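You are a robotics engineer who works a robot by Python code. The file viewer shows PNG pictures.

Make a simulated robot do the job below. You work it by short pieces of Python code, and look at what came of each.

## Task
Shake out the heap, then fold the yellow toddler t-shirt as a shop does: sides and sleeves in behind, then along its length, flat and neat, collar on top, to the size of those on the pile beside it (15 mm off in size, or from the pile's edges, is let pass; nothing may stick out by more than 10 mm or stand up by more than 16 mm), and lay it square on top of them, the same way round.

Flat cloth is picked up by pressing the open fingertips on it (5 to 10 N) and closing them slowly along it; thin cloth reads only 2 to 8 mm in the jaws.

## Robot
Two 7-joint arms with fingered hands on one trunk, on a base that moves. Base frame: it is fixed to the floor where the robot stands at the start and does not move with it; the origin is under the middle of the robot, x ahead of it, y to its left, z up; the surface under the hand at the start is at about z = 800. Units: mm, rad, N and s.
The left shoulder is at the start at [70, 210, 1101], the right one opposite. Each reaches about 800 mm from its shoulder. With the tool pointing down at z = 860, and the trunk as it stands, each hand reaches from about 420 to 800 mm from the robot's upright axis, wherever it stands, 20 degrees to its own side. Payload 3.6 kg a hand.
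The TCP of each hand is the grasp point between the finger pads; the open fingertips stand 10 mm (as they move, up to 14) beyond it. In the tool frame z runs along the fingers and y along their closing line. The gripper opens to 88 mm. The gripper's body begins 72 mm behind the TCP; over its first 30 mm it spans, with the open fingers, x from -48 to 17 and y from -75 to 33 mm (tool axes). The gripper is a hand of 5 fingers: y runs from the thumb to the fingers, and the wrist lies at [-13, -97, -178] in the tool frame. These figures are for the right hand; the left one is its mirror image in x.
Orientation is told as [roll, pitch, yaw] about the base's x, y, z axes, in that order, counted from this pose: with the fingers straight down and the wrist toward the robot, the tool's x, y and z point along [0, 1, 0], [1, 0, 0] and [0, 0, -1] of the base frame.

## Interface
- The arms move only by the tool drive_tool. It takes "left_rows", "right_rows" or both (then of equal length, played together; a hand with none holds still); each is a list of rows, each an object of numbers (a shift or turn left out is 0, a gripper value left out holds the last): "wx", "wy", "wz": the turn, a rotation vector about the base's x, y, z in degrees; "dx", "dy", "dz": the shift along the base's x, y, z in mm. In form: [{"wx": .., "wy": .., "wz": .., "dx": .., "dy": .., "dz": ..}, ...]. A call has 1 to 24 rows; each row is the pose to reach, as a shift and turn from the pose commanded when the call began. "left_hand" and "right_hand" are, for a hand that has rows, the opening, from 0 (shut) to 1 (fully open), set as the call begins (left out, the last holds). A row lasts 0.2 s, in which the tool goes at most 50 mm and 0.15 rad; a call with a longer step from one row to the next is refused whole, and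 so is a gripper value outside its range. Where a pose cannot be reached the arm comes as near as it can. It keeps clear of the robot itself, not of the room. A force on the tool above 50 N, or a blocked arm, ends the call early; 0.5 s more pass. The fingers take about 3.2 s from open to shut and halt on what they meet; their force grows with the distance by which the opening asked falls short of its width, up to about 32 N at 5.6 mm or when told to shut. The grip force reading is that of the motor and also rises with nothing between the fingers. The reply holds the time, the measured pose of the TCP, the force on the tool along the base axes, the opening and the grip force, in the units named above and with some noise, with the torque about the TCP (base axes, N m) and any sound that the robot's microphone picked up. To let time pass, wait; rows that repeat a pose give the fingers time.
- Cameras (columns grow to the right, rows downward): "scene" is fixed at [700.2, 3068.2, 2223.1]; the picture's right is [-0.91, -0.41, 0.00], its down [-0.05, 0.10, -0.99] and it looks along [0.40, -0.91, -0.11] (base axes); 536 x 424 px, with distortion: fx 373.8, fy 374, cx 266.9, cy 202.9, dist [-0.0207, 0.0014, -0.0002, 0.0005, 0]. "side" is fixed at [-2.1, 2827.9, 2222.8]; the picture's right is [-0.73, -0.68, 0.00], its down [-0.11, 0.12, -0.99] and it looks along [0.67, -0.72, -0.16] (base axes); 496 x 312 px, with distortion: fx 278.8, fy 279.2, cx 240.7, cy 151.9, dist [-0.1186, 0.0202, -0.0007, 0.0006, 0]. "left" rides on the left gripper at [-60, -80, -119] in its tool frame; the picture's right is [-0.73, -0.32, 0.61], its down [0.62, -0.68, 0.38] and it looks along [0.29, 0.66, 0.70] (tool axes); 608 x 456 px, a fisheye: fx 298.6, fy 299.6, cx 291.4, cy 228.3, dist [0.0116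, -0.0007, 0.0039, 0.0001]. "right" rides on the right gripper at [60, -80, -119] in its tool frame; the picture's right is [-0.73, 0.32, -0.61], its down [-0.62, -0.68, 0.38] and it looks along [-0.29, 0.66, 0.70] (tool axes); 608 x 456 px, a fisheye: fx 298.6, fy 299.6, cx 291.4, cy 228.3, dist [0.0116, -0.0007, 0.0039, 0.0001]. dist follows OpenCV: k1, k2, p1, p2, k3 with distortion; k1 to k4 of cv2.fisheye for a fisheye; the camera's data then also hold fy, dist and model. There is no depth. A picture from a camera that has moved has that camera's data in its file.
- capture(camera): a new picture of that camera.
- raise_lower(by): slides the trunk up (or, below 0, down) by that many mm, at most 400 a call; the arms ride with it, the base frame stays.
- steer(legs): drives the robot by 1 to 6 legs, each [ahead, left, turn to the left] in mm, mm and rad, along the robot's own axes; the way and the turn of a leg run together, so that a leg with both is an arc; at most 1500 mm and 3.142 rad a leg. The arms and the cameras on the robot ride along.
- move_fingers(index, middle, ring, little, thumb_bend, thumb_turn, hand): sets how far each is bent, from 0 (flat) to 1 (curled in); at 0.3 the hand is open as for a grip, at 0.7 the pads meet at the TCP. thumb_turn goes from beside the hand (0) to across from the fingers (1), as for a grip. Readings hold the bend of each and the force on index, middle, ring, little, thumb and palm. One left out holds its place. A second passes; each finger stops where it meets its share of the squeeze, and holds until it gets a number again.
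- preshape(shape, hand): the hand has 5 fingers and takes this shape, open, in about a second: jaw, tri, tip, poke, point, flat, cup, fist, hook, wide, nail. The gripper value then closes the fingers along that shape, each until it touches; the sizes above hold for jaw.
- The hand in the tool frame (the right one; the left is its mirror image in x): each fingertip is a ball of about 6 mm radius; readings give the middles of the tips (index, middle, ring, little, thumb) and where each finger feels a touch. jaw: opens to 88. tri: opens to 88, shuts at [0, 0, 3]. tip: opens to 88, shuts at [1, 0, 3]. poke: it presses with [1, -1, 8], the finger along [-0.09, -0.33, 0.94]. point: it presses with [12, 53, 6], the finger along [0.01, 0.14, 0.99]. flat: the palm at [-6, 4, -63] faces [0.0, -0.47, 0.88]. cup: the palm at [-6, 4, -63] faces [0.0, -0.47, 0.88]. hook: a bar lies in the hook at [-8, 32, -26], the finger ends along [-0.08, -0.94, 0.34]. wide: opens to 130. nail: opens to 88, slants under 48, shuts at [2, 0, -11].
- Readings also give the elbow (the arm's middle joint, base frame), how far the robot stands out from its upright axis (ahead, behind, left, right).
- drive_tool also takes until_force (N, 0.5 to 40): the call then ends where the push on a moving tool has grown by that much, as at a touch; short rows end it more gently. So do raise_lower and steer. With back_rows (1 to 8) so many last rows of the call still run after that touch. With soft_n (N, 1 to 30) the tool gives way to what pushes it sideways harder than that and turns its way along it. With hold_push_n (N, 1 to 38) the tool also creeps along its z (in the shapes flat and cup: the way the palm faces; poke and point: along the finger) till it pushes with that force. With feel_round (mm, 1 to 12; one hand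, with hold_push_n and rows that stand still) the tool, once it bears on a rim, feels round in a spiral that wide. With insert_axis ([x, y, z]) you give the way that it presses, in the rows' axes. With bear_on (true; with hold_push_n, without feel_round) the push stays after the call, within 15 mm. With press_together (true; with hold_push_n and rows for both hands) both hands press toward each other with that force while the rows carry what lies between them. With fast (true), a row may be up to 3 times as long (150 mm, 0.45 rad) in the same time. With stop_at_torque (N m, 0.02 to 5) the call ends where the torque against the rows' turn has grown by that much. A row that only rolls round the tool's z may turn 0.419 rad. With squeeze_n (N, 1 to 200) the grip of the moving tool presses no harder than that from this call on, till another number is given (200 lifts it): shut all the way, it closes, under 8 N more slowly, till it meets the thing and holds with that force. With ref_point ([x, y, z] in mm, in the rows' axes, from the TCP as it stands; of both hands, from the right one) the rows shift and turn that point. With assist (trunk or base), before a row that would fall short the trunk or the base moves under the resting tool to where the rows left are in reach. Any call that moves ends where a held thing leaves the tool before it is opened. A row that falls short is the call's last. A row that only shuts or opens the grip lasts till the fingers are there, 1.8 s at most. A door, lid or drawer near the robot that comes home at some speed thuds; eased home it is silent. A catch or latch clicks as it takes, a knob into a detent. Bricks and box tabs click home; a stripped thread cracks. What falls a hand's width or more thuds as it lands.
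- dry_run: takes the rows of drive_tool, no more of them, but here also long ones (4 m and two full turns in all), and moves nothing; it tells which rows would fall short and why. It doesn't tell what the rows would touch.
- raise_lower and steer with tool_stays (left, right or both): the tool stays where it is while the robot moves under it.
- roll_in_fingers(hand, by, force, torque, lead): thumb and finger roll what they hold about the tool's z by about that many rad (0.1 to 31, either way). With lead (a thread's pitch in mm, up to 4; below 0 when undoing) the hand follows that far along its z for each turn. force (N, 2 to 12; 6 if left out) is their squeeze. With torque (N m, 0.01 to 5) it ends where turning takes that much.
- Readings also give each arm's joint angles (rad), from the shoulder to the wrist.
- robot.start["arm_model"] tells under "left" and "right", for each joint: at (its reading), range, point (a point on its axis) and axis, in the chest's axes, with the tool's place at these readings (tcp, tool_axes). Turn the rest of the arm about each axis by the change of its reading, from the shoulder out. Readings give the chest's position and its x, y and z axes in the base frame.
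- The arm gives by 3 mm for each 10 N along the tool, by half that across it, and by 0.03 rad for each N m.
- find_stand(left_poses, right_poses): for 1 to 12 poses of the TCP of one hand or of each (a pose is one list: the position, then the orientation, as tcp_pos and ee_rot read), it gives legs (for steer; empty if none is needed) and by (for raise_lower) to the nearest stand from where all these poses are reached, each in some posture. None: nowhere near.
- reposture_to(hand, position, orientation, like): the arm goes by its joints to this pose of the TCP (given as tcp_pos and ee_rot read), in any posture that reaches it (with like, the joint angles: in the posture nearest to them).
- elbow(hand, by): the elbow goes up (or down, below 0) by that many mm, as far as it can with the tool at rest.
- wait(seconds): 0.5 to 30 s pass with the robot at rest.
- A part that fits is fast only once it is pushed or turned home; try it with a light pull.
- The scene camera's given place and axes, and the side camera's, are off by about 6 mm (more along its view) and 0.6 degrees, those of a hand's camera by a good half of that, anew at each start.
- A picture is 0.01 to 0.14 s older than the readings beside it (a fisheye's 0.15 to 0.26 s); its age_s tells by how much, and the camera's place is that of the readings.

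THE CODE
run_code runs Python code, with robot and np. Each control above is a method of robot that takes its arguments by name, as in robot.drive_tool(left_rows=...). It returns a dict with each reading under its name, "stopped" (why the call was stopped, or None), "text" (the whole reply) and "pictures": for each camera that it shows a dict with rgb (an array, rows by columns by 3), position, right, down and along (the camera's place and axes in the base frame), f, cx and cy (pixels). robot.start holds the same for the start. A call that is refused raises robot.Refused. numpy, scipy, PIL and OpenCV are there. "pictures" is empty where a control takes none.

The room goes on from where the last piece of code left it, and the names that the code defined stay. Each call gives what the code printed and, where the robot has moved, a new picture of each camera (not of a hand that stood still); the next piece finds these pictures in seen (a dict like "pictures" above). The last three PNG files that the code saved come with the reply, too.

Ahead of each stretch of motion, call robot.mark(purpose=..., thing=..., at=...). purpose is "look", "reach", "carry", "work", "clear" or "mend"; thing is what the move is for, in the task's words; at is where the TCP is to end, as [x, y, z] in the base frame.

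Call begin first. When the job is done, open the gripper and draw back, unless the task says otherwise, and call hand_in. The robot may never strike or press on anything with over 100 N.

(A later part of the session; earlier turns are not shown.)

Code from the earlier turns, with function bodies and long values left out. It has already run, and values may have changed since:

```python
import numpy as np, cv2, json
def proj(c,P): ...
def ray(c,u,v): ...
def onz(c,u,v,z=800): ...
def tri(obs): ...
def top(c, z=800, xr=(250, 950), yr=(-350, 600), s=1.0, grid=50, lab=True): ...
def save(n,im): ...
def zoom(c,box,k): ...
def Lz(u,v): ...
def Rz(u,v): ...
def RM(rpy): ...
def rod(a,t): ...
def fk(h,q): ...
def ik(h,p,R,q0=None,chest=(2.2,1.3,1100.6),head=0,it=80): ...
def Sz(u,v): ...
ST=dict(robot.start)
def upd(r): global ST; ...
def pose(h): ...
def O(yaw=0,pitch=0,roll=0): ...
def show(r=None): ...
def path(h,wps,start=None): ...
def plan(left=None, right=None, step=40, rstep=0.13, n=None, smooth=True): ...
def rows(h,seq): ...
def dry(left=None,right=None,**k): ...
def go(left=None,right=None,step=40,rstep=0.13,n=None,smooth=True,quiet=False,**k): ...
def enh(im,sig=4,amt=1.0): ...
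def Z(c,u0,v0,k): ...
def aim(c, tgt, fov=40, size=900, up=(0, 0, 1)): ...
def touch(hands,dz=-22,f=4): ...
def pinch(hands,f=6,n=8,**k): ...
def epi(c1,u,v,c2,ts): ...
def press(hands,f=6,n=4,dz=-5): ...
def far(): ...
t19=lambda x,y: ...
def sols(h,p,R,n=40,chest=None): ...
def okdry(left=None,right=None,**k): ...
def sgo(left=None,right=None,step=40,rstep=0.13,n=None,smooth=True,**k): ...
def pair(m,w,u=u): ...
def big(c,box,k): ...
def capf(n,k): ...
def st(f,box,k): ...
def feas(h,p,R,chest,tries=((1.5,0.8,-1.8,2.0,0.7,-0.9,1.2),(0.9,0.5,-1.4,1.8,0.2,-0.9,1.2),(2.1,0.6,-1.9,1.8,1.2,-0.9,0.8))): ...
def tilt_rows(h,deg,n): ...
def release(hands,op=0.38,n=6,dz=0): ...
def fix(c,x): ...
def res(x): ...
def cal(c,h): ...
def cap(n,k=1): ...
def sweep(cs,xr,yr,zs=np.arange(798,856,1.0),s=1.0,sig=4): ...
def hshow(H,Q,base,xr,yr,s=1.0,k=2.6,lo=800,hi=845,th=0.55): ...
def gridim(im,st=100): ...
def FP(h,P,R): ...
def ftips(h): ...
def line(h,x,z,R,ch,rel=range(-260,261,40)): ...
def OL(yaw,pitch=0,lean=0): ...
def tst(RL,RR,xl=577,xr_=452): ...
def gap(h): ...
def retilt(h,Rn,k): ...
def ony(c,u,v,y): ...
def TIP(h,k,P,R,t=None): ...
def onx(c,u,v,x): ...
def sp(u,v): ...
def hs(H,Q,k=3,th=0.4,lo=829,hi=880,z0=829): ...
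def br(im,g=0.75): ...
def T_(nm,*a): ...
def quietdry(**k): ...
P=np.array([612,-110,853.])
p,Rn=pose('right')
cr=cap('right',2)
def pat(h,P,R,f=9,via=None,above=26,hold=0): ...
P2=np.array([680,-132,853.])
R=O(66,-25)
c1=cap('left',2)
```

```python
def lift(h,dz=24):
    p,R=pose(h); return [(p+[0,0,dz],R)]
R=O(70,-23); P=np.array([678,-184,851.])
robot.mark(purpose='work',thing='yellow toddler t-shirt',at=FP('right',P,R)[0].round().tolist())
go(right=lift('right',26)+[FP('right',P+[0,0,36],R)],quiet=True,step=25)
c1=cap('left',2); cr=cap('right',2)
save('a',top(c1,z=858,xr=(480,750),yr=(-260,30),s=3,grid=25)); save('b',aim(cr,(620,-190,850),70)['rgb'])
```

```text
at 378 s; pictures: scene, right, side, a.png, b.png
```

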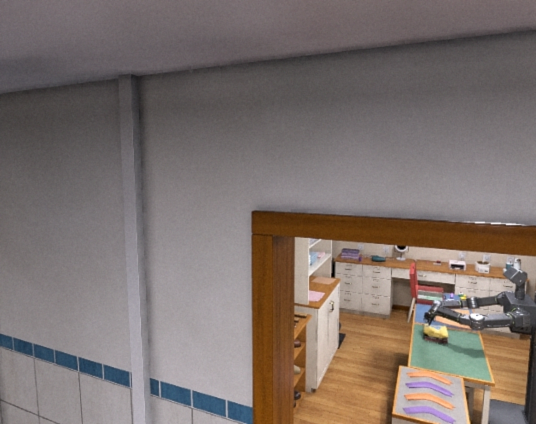

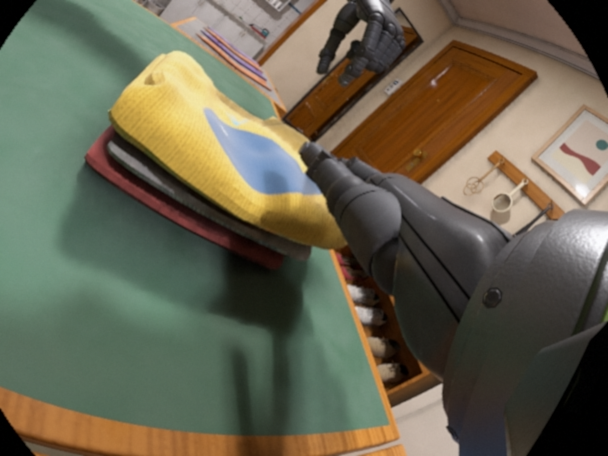

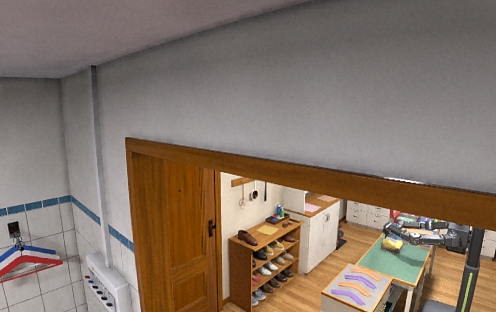

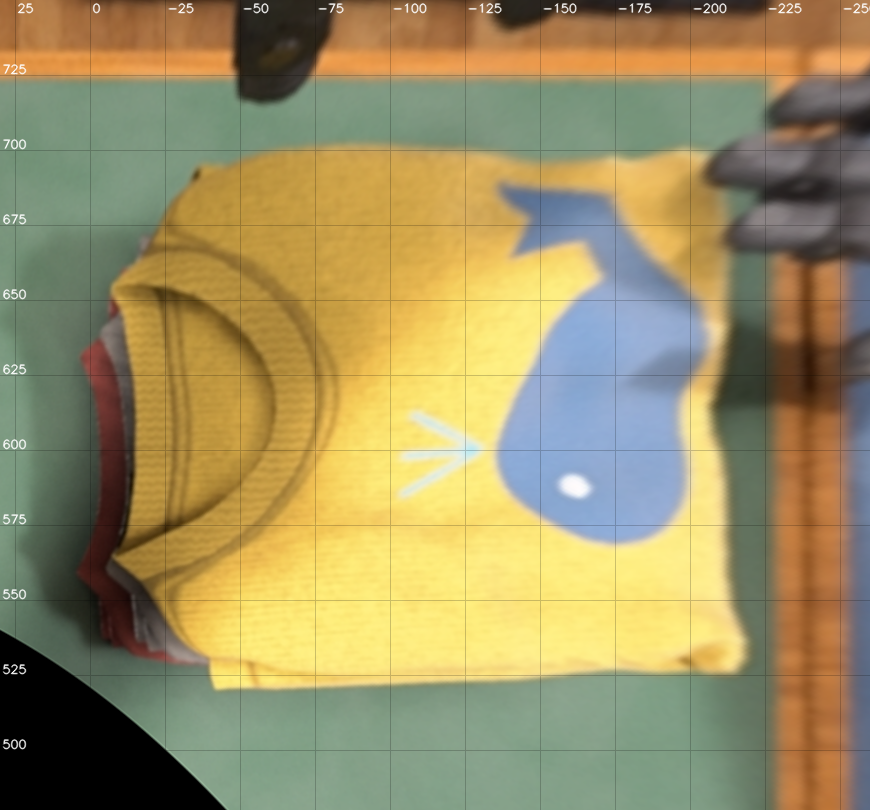

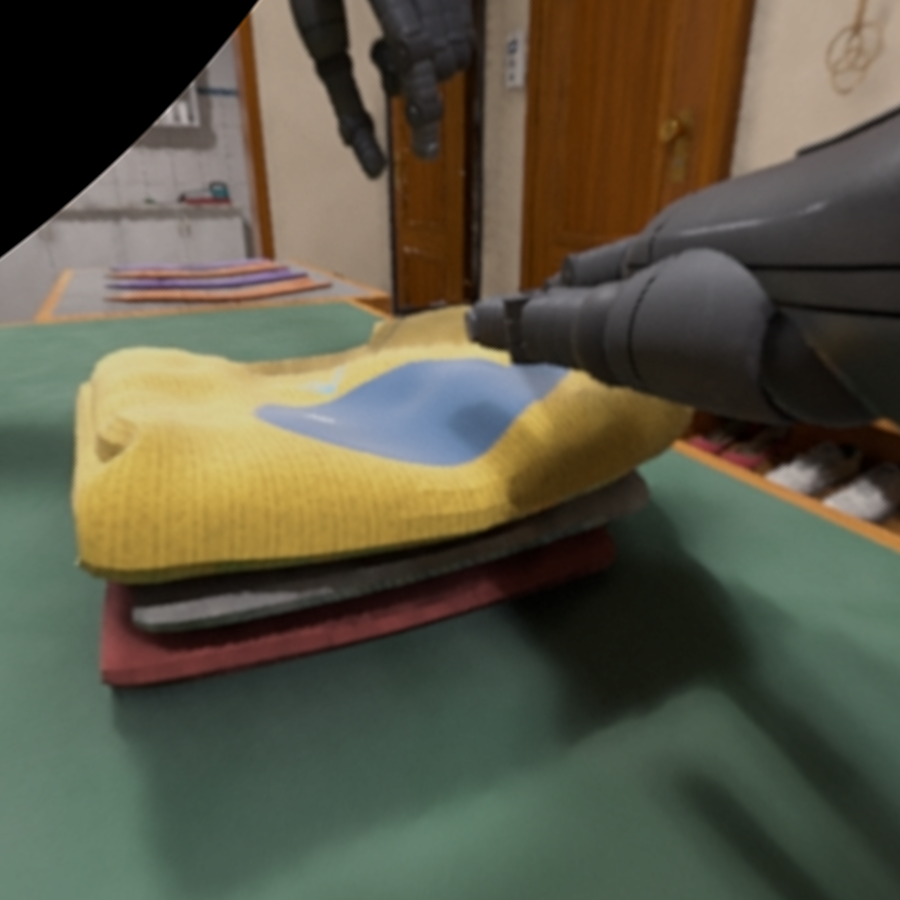

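```python
r=go(right=[FP('right',P+[0,0,-7],R)],step=7,until_force=9)
print(ftips('right'))
c1=cap('left',2); cr=cap('right',2)
save('a',top(c1,z=855,xr=(480,750),yr=(-260,30),s=3,grid=25)); save('b',aim(cr,(620,-190,850),70)['rgb'])
```

```text
t 379.7 stopped None base [1.7, -111.6, -0.004] chest z 1131.1
  left [663.8, -40.5, 939.8] [ 10.1  -8.  -79.3] F [-0.4, -0.2, -0.6] w 31.8 g 0.0 [0.0, 0.1, 0.0, 0.0, 0.0, 0.1] q [1.456, 0.449, -1.433, 1.014, 1.976, -0.965, -1.042]
  right [644.6, -251.6, 800.8] [ -0.3 -23.5  69.9] F [-0.9, -0.1, 5.5] w 0.0 g 0.1 [0.0, 0.0, 0.0, 0.0, 0.0, 0.0] q [0.986, 0.482, -0.983, 0.81, 2.066, -0.995, -1.428]
  >> ["right joints allow a turn about the tool's z of: [0.524, -0.175]"]
[[ 658. -185.  855.]
 [ 680. -182.  855.]
 [ 693. -198.  852.]
 [ 703. -225.  854.]
 [ 622. -214.  855.]]
at 380 s; pictures: scene, right, side, a.png, b.png
```

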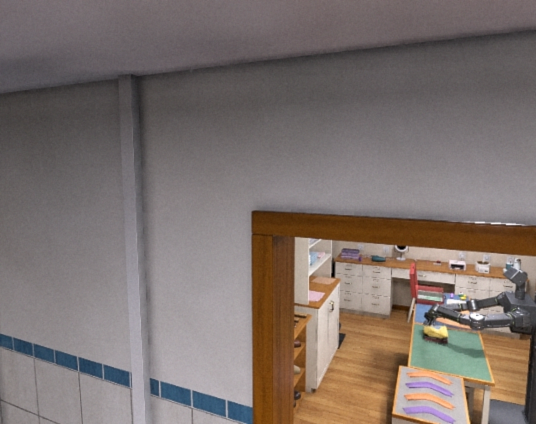

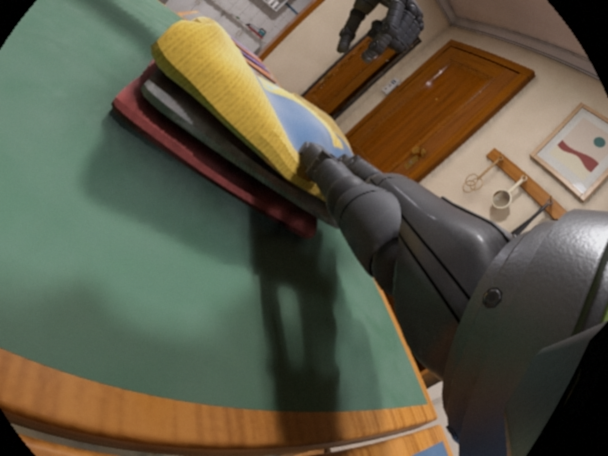

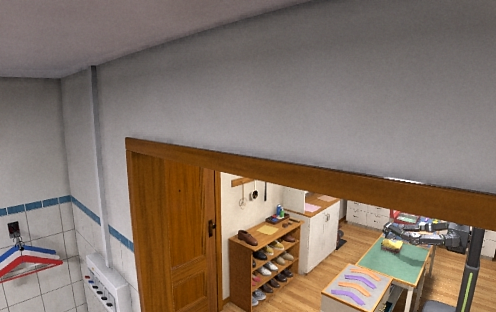

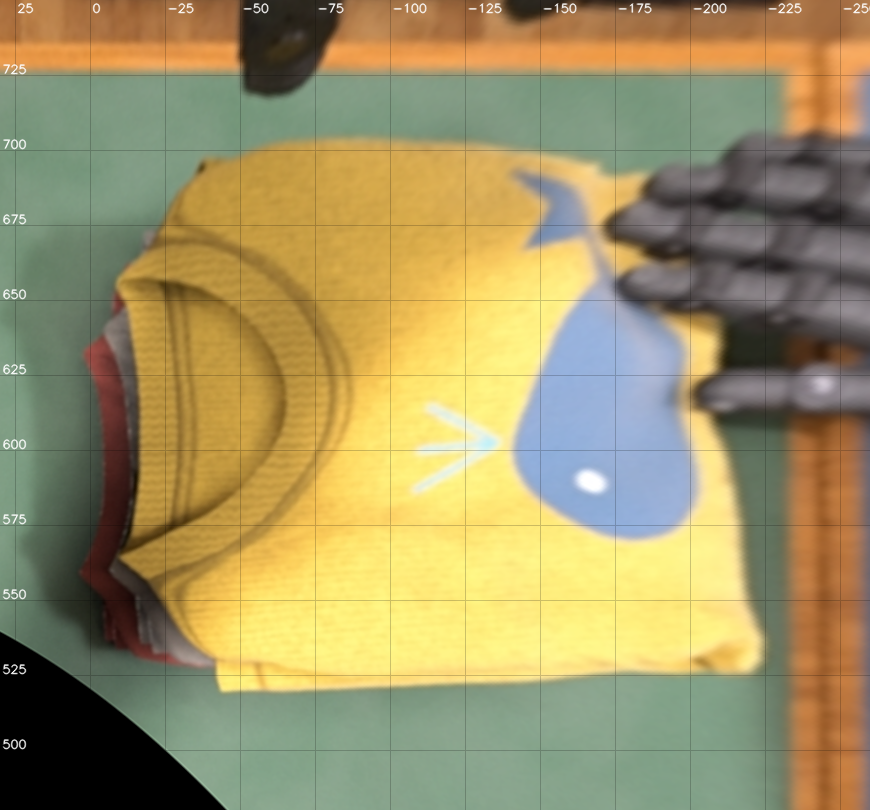

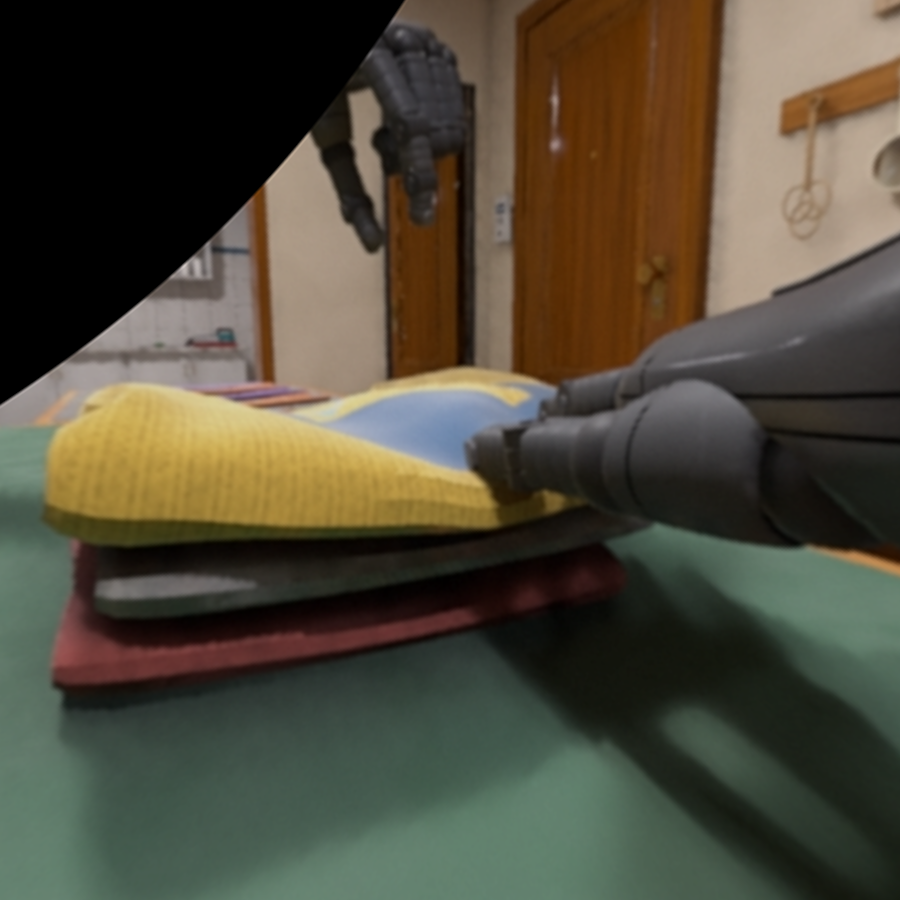

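```python
R=O(80,-24); P=np.array([602,-176,851.])
robot.mark(purpose='work',thing='yellow toddler t-shirt',at=FP('right',P,R)[0].round().tolist())
go(right=lift('right',32)+[FP('right',P+[0,-3,36],R)],quiet=True,step=28)
c1=cap('left',2); cr=cap('right',2)
save('a',top(c1,z=858,xr=(480,750),yr=(-260,30),s=3,grid=25)); save('b',aim(cr,(620,-190,850),80)['rgb'])
```

```text
at 381 s; pictures: scene, right, side, a.png, b.png
```

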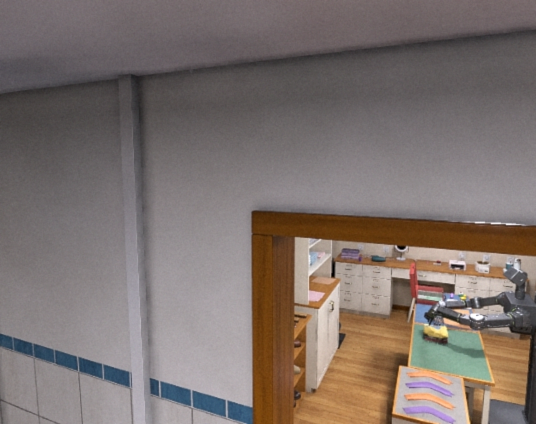

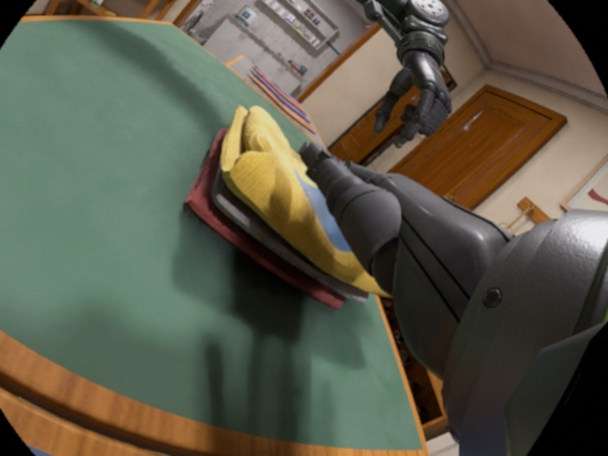

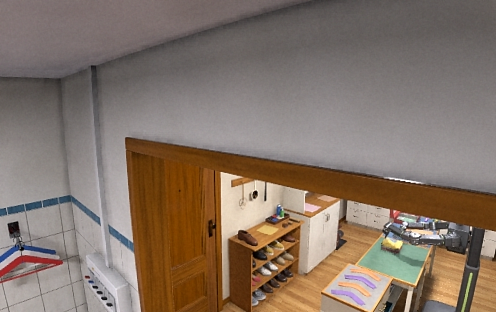

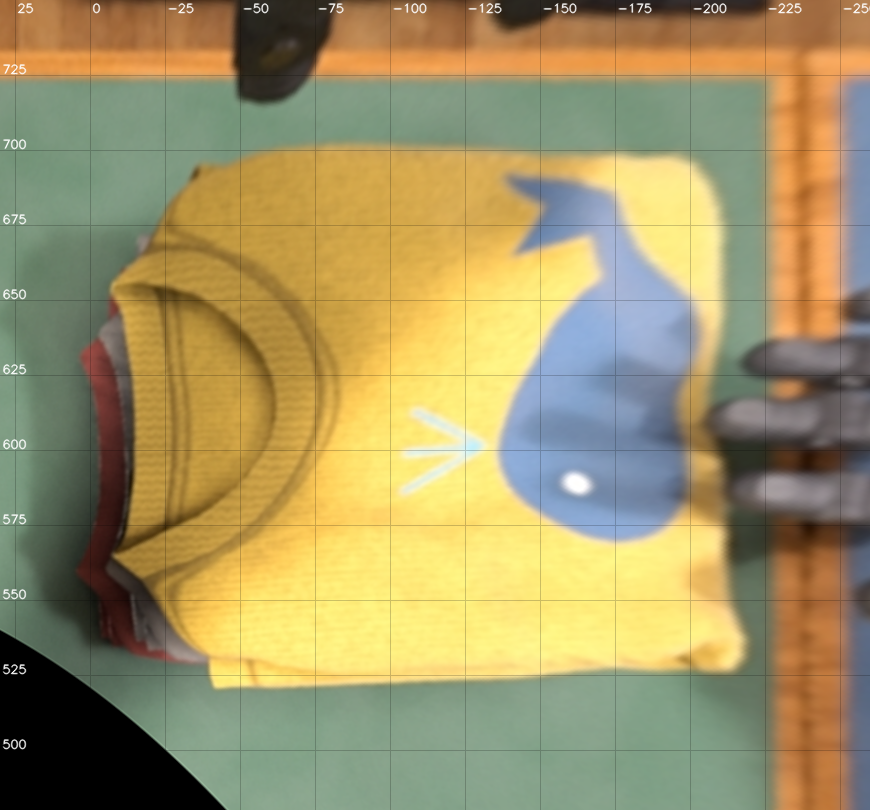

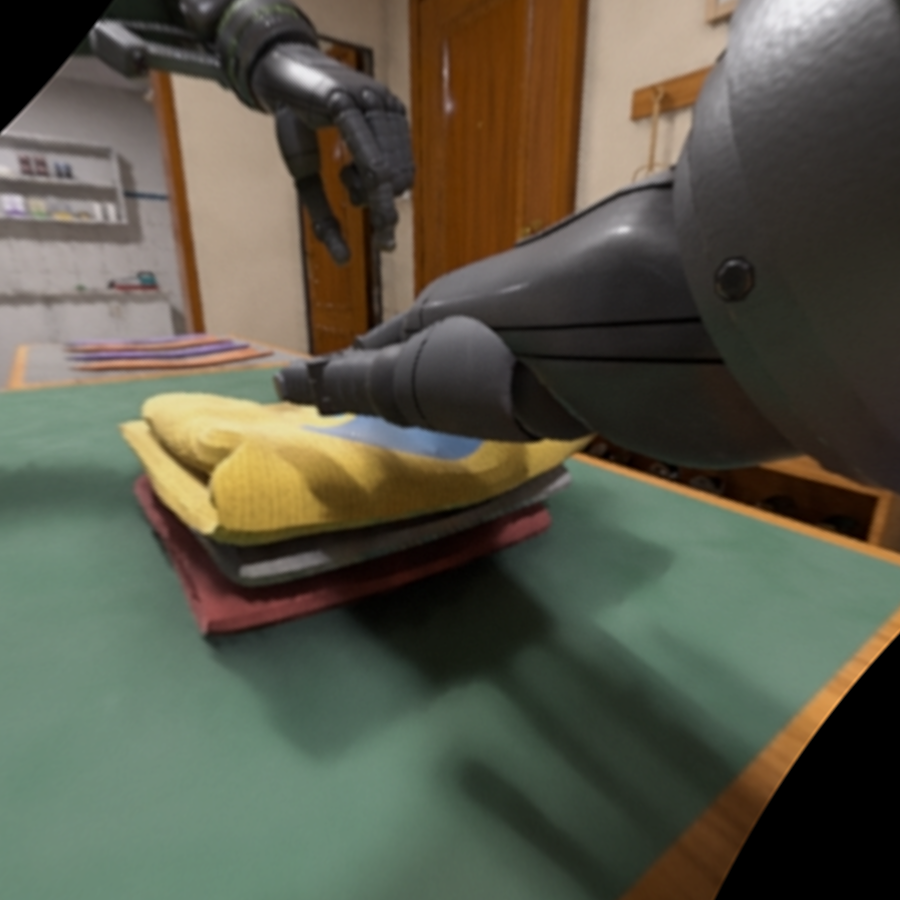

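```python
r=go(right=[FP('right',P+[0,0,-8],R)],step=7,until_force=9)
print(ftips('right'))
c1=cap('left',2); save('c',top(c1,z=855,xr=(480,750),yr=(-260,30),s=3,grid=25))
R=O(86,-24); P=np.array([553,-166,851.])
robot.mark(purpose='work',thing='yellow toddler t-shirt',at=FP('right',P,R)[0].round().tolist())
go(right=lift('right',34)+[FP('right',P+[0,-3,36],R)],quiet=True,step=28)
c1=cap('left',2); cr=cap('right',2)
save('a',top(c1,z=858,xr=(480,750),yr=(-260,30),s=3,grid=25)); save('b',aim(cr,(580,-180,850),70)['rgb'])
```

```text
t 383.4 stopped None base [1.7, -111.6, -0.004] chest z 1130.3
  left [663.6, -40.5, 940.0] [ 10.1  -8.  -79.3] F [-0.2, -0.2, -0.5] w 31.8 g 0.1 [0.0, 0.0, 0.1, 0.0, 0.0, 0.0] q [1.457, 0.447, -1.433, 1.012, 1.977, -0.967, -1.042]
  right [581.1, -247.4, 797.7] [  0.2 -24.7  79.8] F [-1.5, 0.4, 6.8] w 0.0 g 0.0 [0.0, 0.0, 0.0, 0.0, 0.0, 0.0] q [0.902, 0.623, -1.025, 1.077, 2.138, -1.044, -1.456]
  >> ["right joints allow a turn about the tool's z of: [0.698, -0.524]"]
[[ 582. -181.  854.]
 [ 604. -174.  851.]
 [ 621. -186.  853.]
 [ 634. -212.  851.]
 [ 552. -216.  854.]]
at 385 s; pictures: scene, right, side, c.png, a.png, b.png
```

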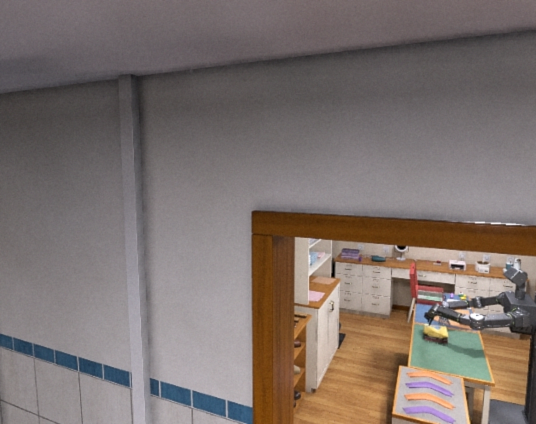

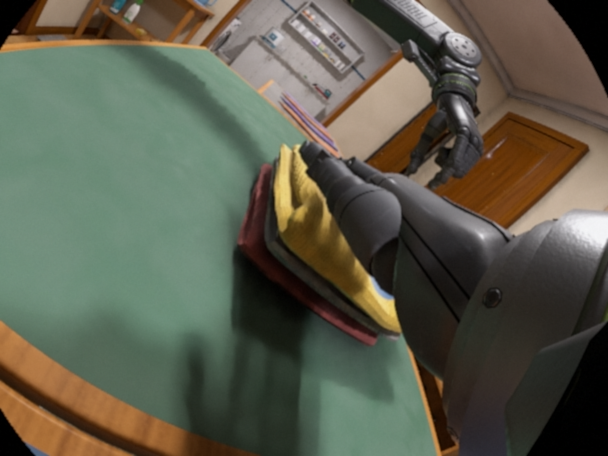

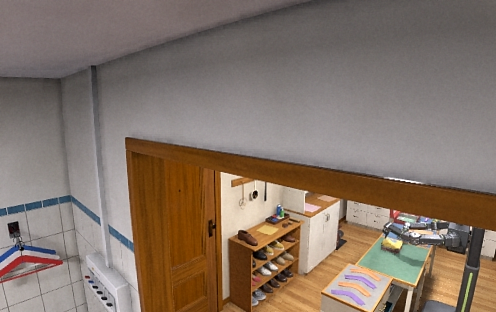

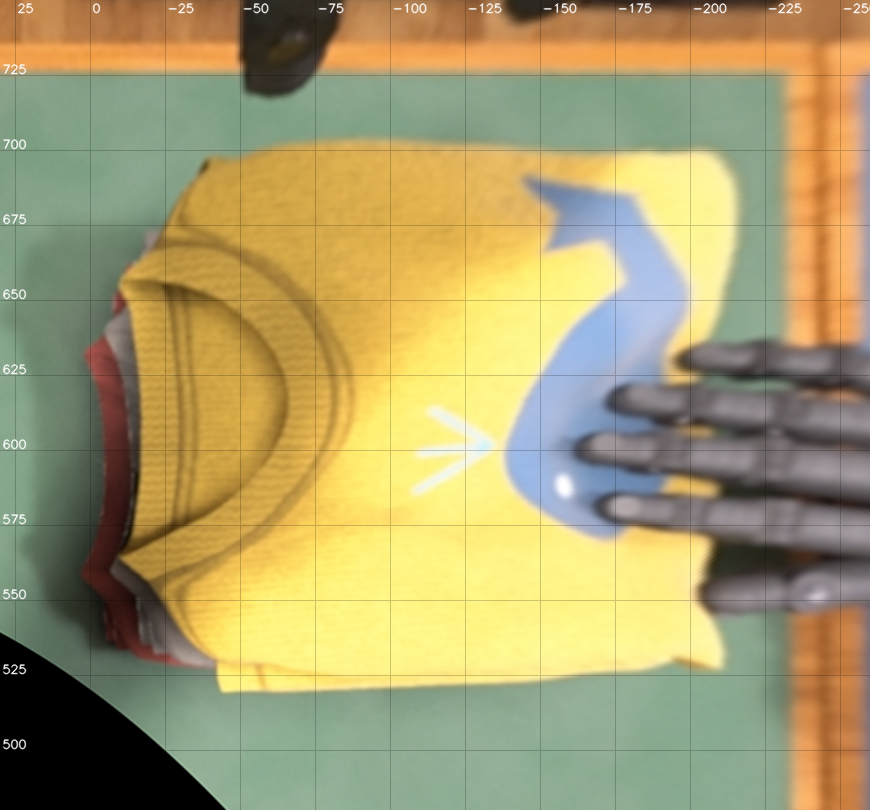

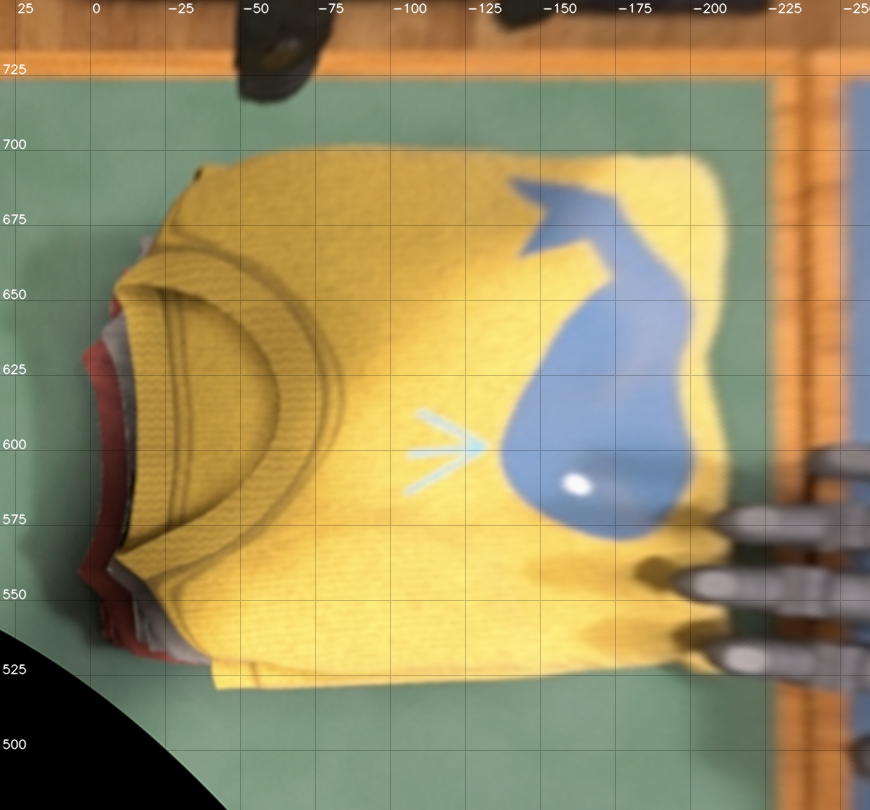

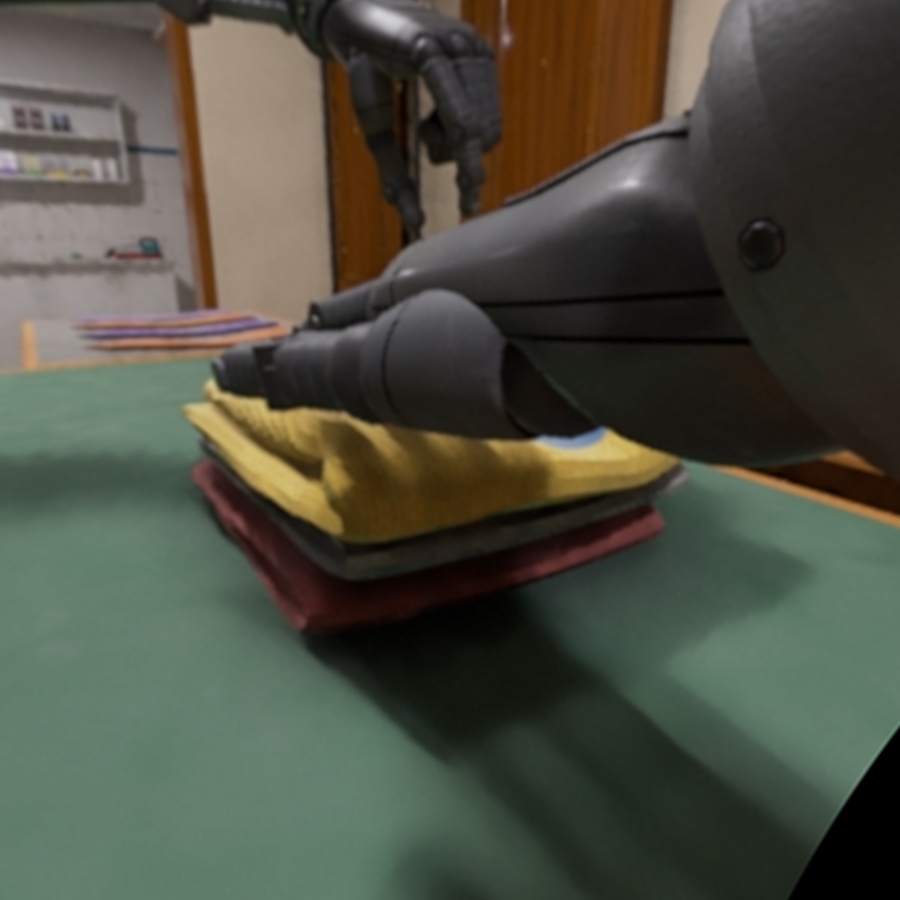

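```python
P=np.array([555,-180,851.]); R=O(86,-25)
r=go(right=[FP('right',P+[0,0,24],R),FP('right',P+[0,0,-10],R)],step=8,until_force=9)
print(ftips('right'), ST['right_moment'])
c1=cap('left',2); cr=cap('right',2); save('c',top(c1,z=855,xr=(480,750),yr=(-260,30),s=3,grid=25));save('b',aim(cr,(580,-180,850),70)['rgb'])
```

```text
t 387.8 stopped stopped in row 7 (right hand): the force on the tool changed by as much as was asked; the commanded pose now lies on the row's line, as far along as the tool got base [1.7, -111.6, -0.002] chest z 1130.9
  left [663.6, -39.9, 939.9] [ 10.1  -8.  -79.3] F [-0.5, -0.6, -0.2] w 31.8 g 0.1 [0.0, 0.0, 0.0, 0.0, 0.0, 0.0] q [1.456, 0.447, -1.433, 1.012, 1.977, -0.965, -1.044]
  right [541.5, -251.4, 798.6] [  0.2 -26.5  85.9] F [-0.1, 2.1, 8.7] w 0.0 g 0.0 [0.0, 0.0, 0.0, 0.1, 0.0, 0.0] q [0.833, 0.695, -0.993, 1.199, 2.171, -1.105, -1.506]
  >> ["right joints allow a turn about the tool's z of: [0.698, -0.524]", "stopped in row 7 (right hand): the force on the tool changed by as much as was asked; the commanded pose now lies on the row's line, as far along as the tool got"]
[[ 537. -188.  853.]
 [ 556. -179.  854.]
 [ 573. -190.  854.]
 [ 591. -211.  854.]
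 [ 509. -223.  856.]] [0.41, -0.15, -0.02]
at 388 s; pictures: scene, right, side, c.png, b.png
```

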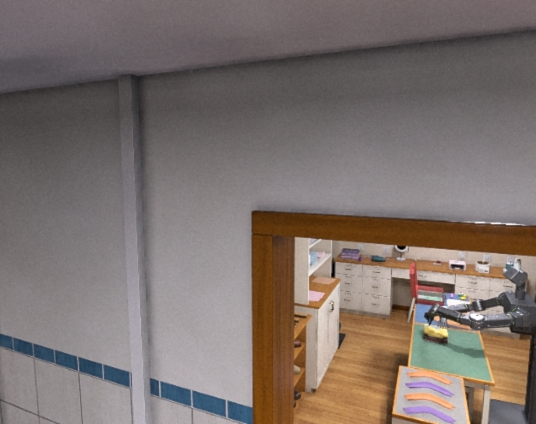

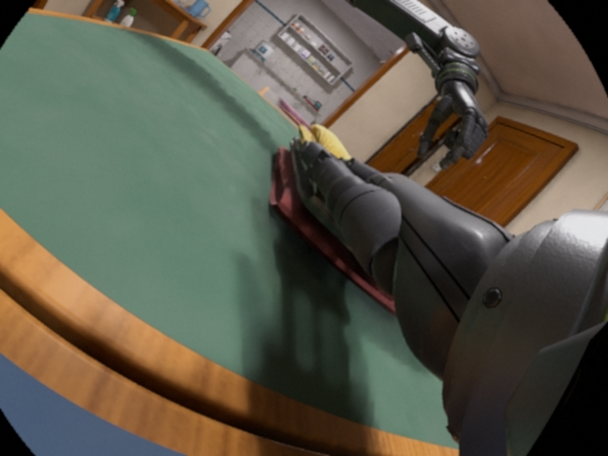

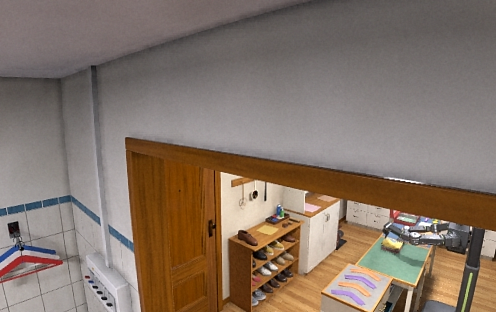

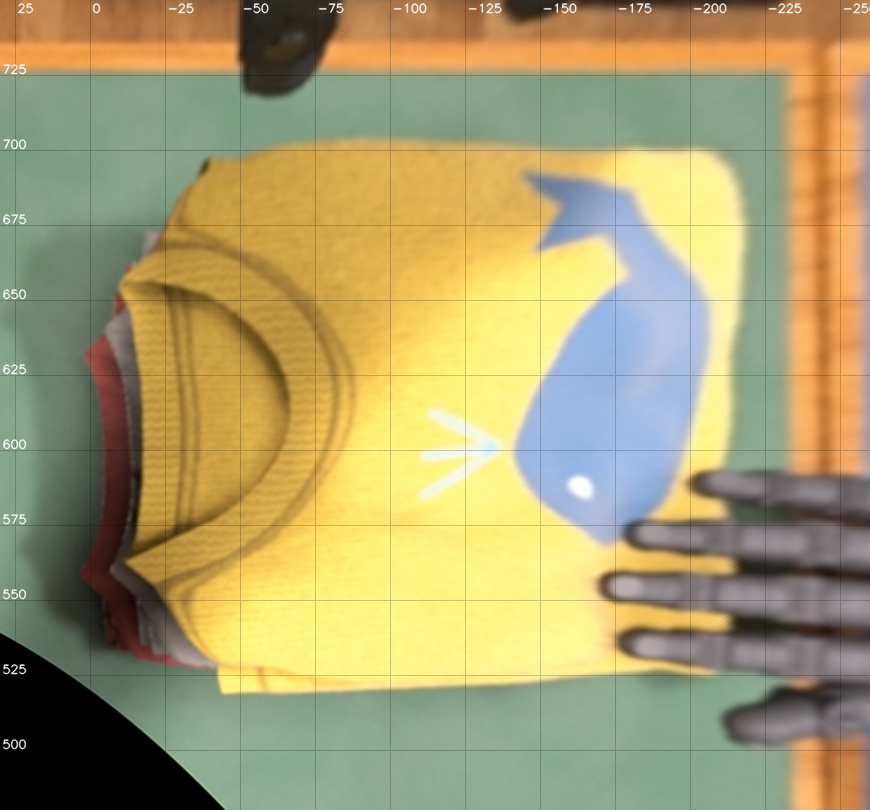

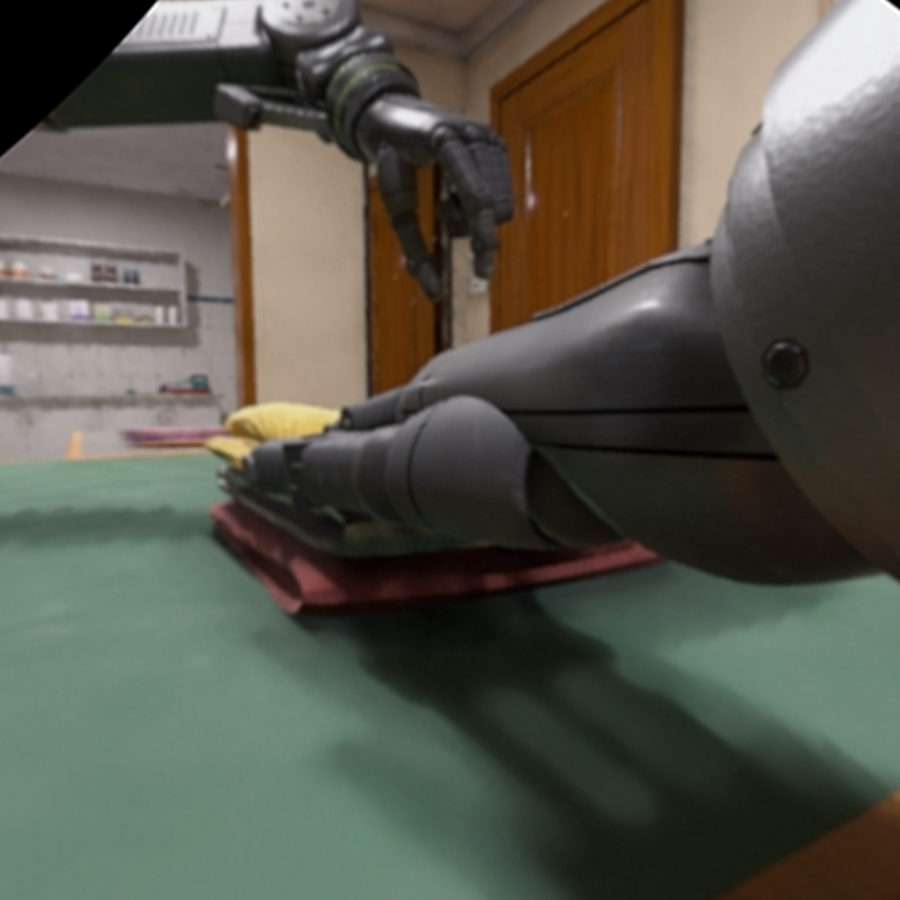

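```python
R=O(88,-26); P=np.array([553,-105,851.])
robot.mark(purpose='work',thing='yellow toddler t-shirt',at=FP('right',P,R)[0].round().tolist())
go(right=lift('right',36)+[FP('right',P+[0,0,38],R)],quiet=True,step=28)
c1=cap('left',2); cr=cap('right',2)
save('a',top(c1,z=858,xr=(480,750),yr=(-260,30),s=3,grid=25)); save('b',aim(cr,(570,-160,850),80)['rgb'])
```

```text
at 389 s; pictures: scene, right, side, a.png, b.png
```

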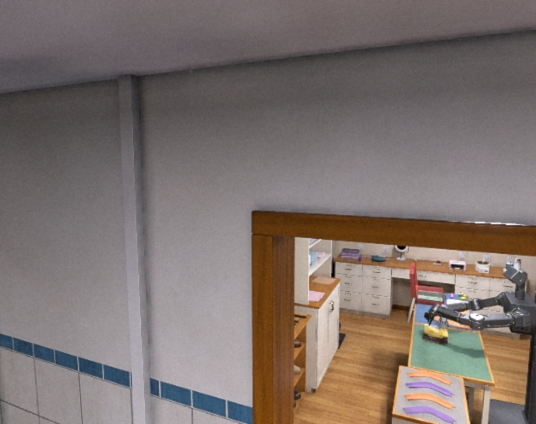

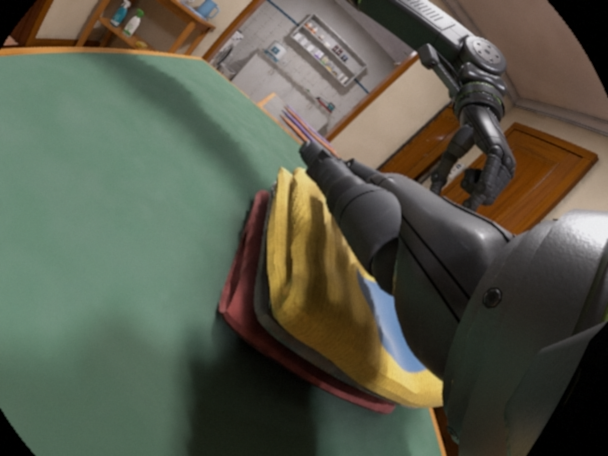

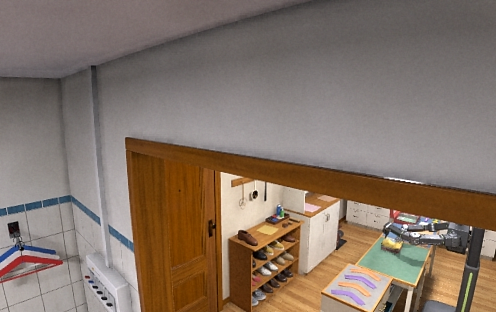

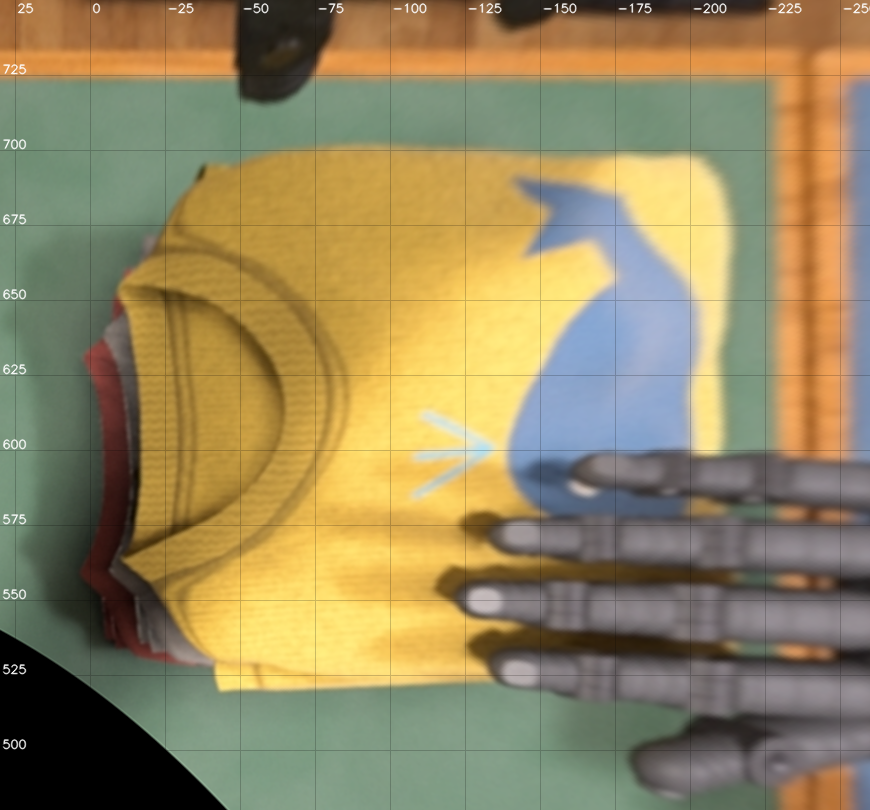

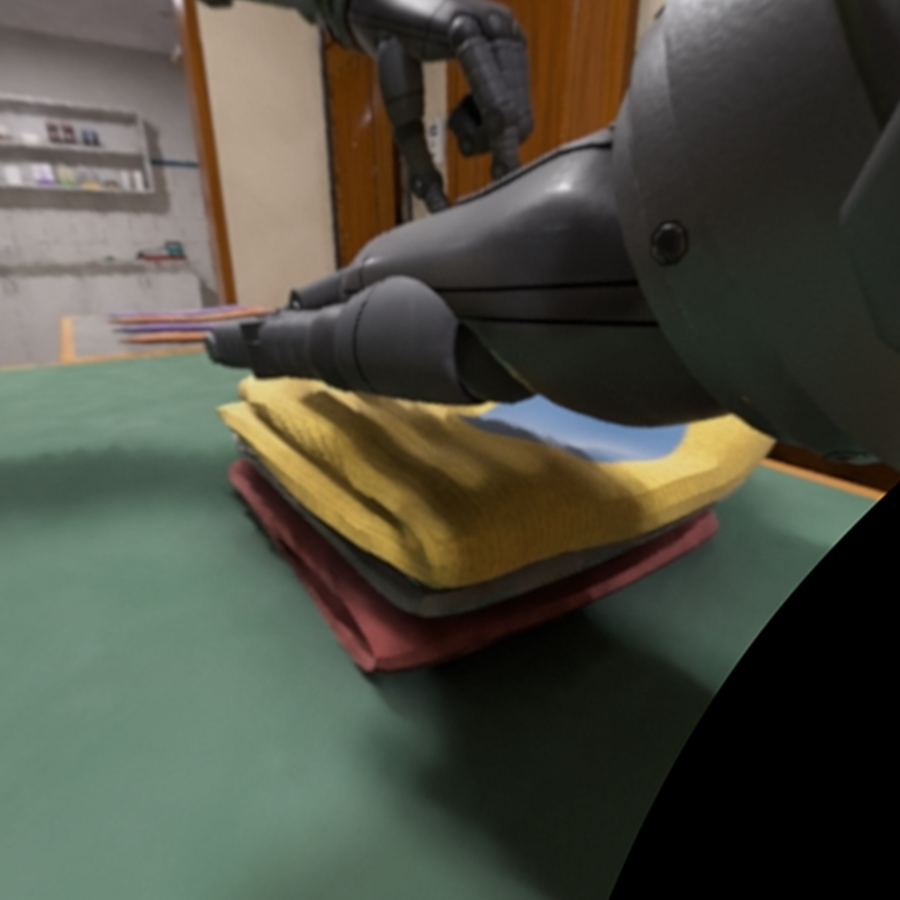

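```python
r=go(right=[FP('right',P+[0,0,-9],R)],step=9,until_force=9)
print(ftips('right'), ST['right_moment'])
c1=cap('left',2); save('c',top(c1,z=855,xr=(480,750),yr=(-260,30),s=3,grid=25))
R=O(88,-24); P=np.array([552,-44,851.])
robot.mark(purpose='work',thing='yellow toddler t-shirt',at=FP('right',P,R)[0].round().tolist())
sgo(right=lift('right',28)+[FP('right',P+[0,0,32],R)],quiet=True,step=28)
c1=cap('left',2); cr=cap('right',2)
save('a',top(c1,z=858,xr=(480,750),yr=(-260,30),s=3,grid=25)); save('b',aim(cr,(560,-120,850),80)['rgb'])
```

```text
t 392.2 stopped stopped in row 5 (right hand): the force on the tool changed by as much as was asked; the commanded pose now lies on the row's line, as far along as the tool got base [1.7, -111.6, -0.002] chest z 1131.3
  left [663.6, -39.8, 939.9] [ 10.1  -8.  -79.3] F [-0.2, -0.2, -0.1] w 31.8 g 0.0 [0.0, 0.0, 0.1, 0.1, 0.1, 0.1] q [1.456, 0.447, -1.433, 1.012, 1.977, -0.965, -1.044]
  right [542.5, -175.4, 798.6] [ -0.3 -26.9  88.4] F [-0.2, 2.9, 7.3] w 0.0 g 0.1 [0.0, 0.1, 0.0, 0.0, 0.0, 0.0] q [0.855, 0.56, -1.031, 1.211, 2.087, -1.026, -1.428]
  >> ["right joints allow a turn about the tool's z of: [0.698, -0.524]", "stopped in row 5 (right hand): the force on the tool changed by as much as was asked; the commanded pose now lies on the row's line, as far along as the tool got"]
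[[ 534. -113.  854.]
 [ 553. -106.  854.]
 [ 571. -112.  854.]
 [ 590. -134.  854.]
 [ 510. -149.  856.]] [0.23, -0.11, 0.0]
at 394 s; pictures: scene, right, side, c.png, a.png, b.png
```

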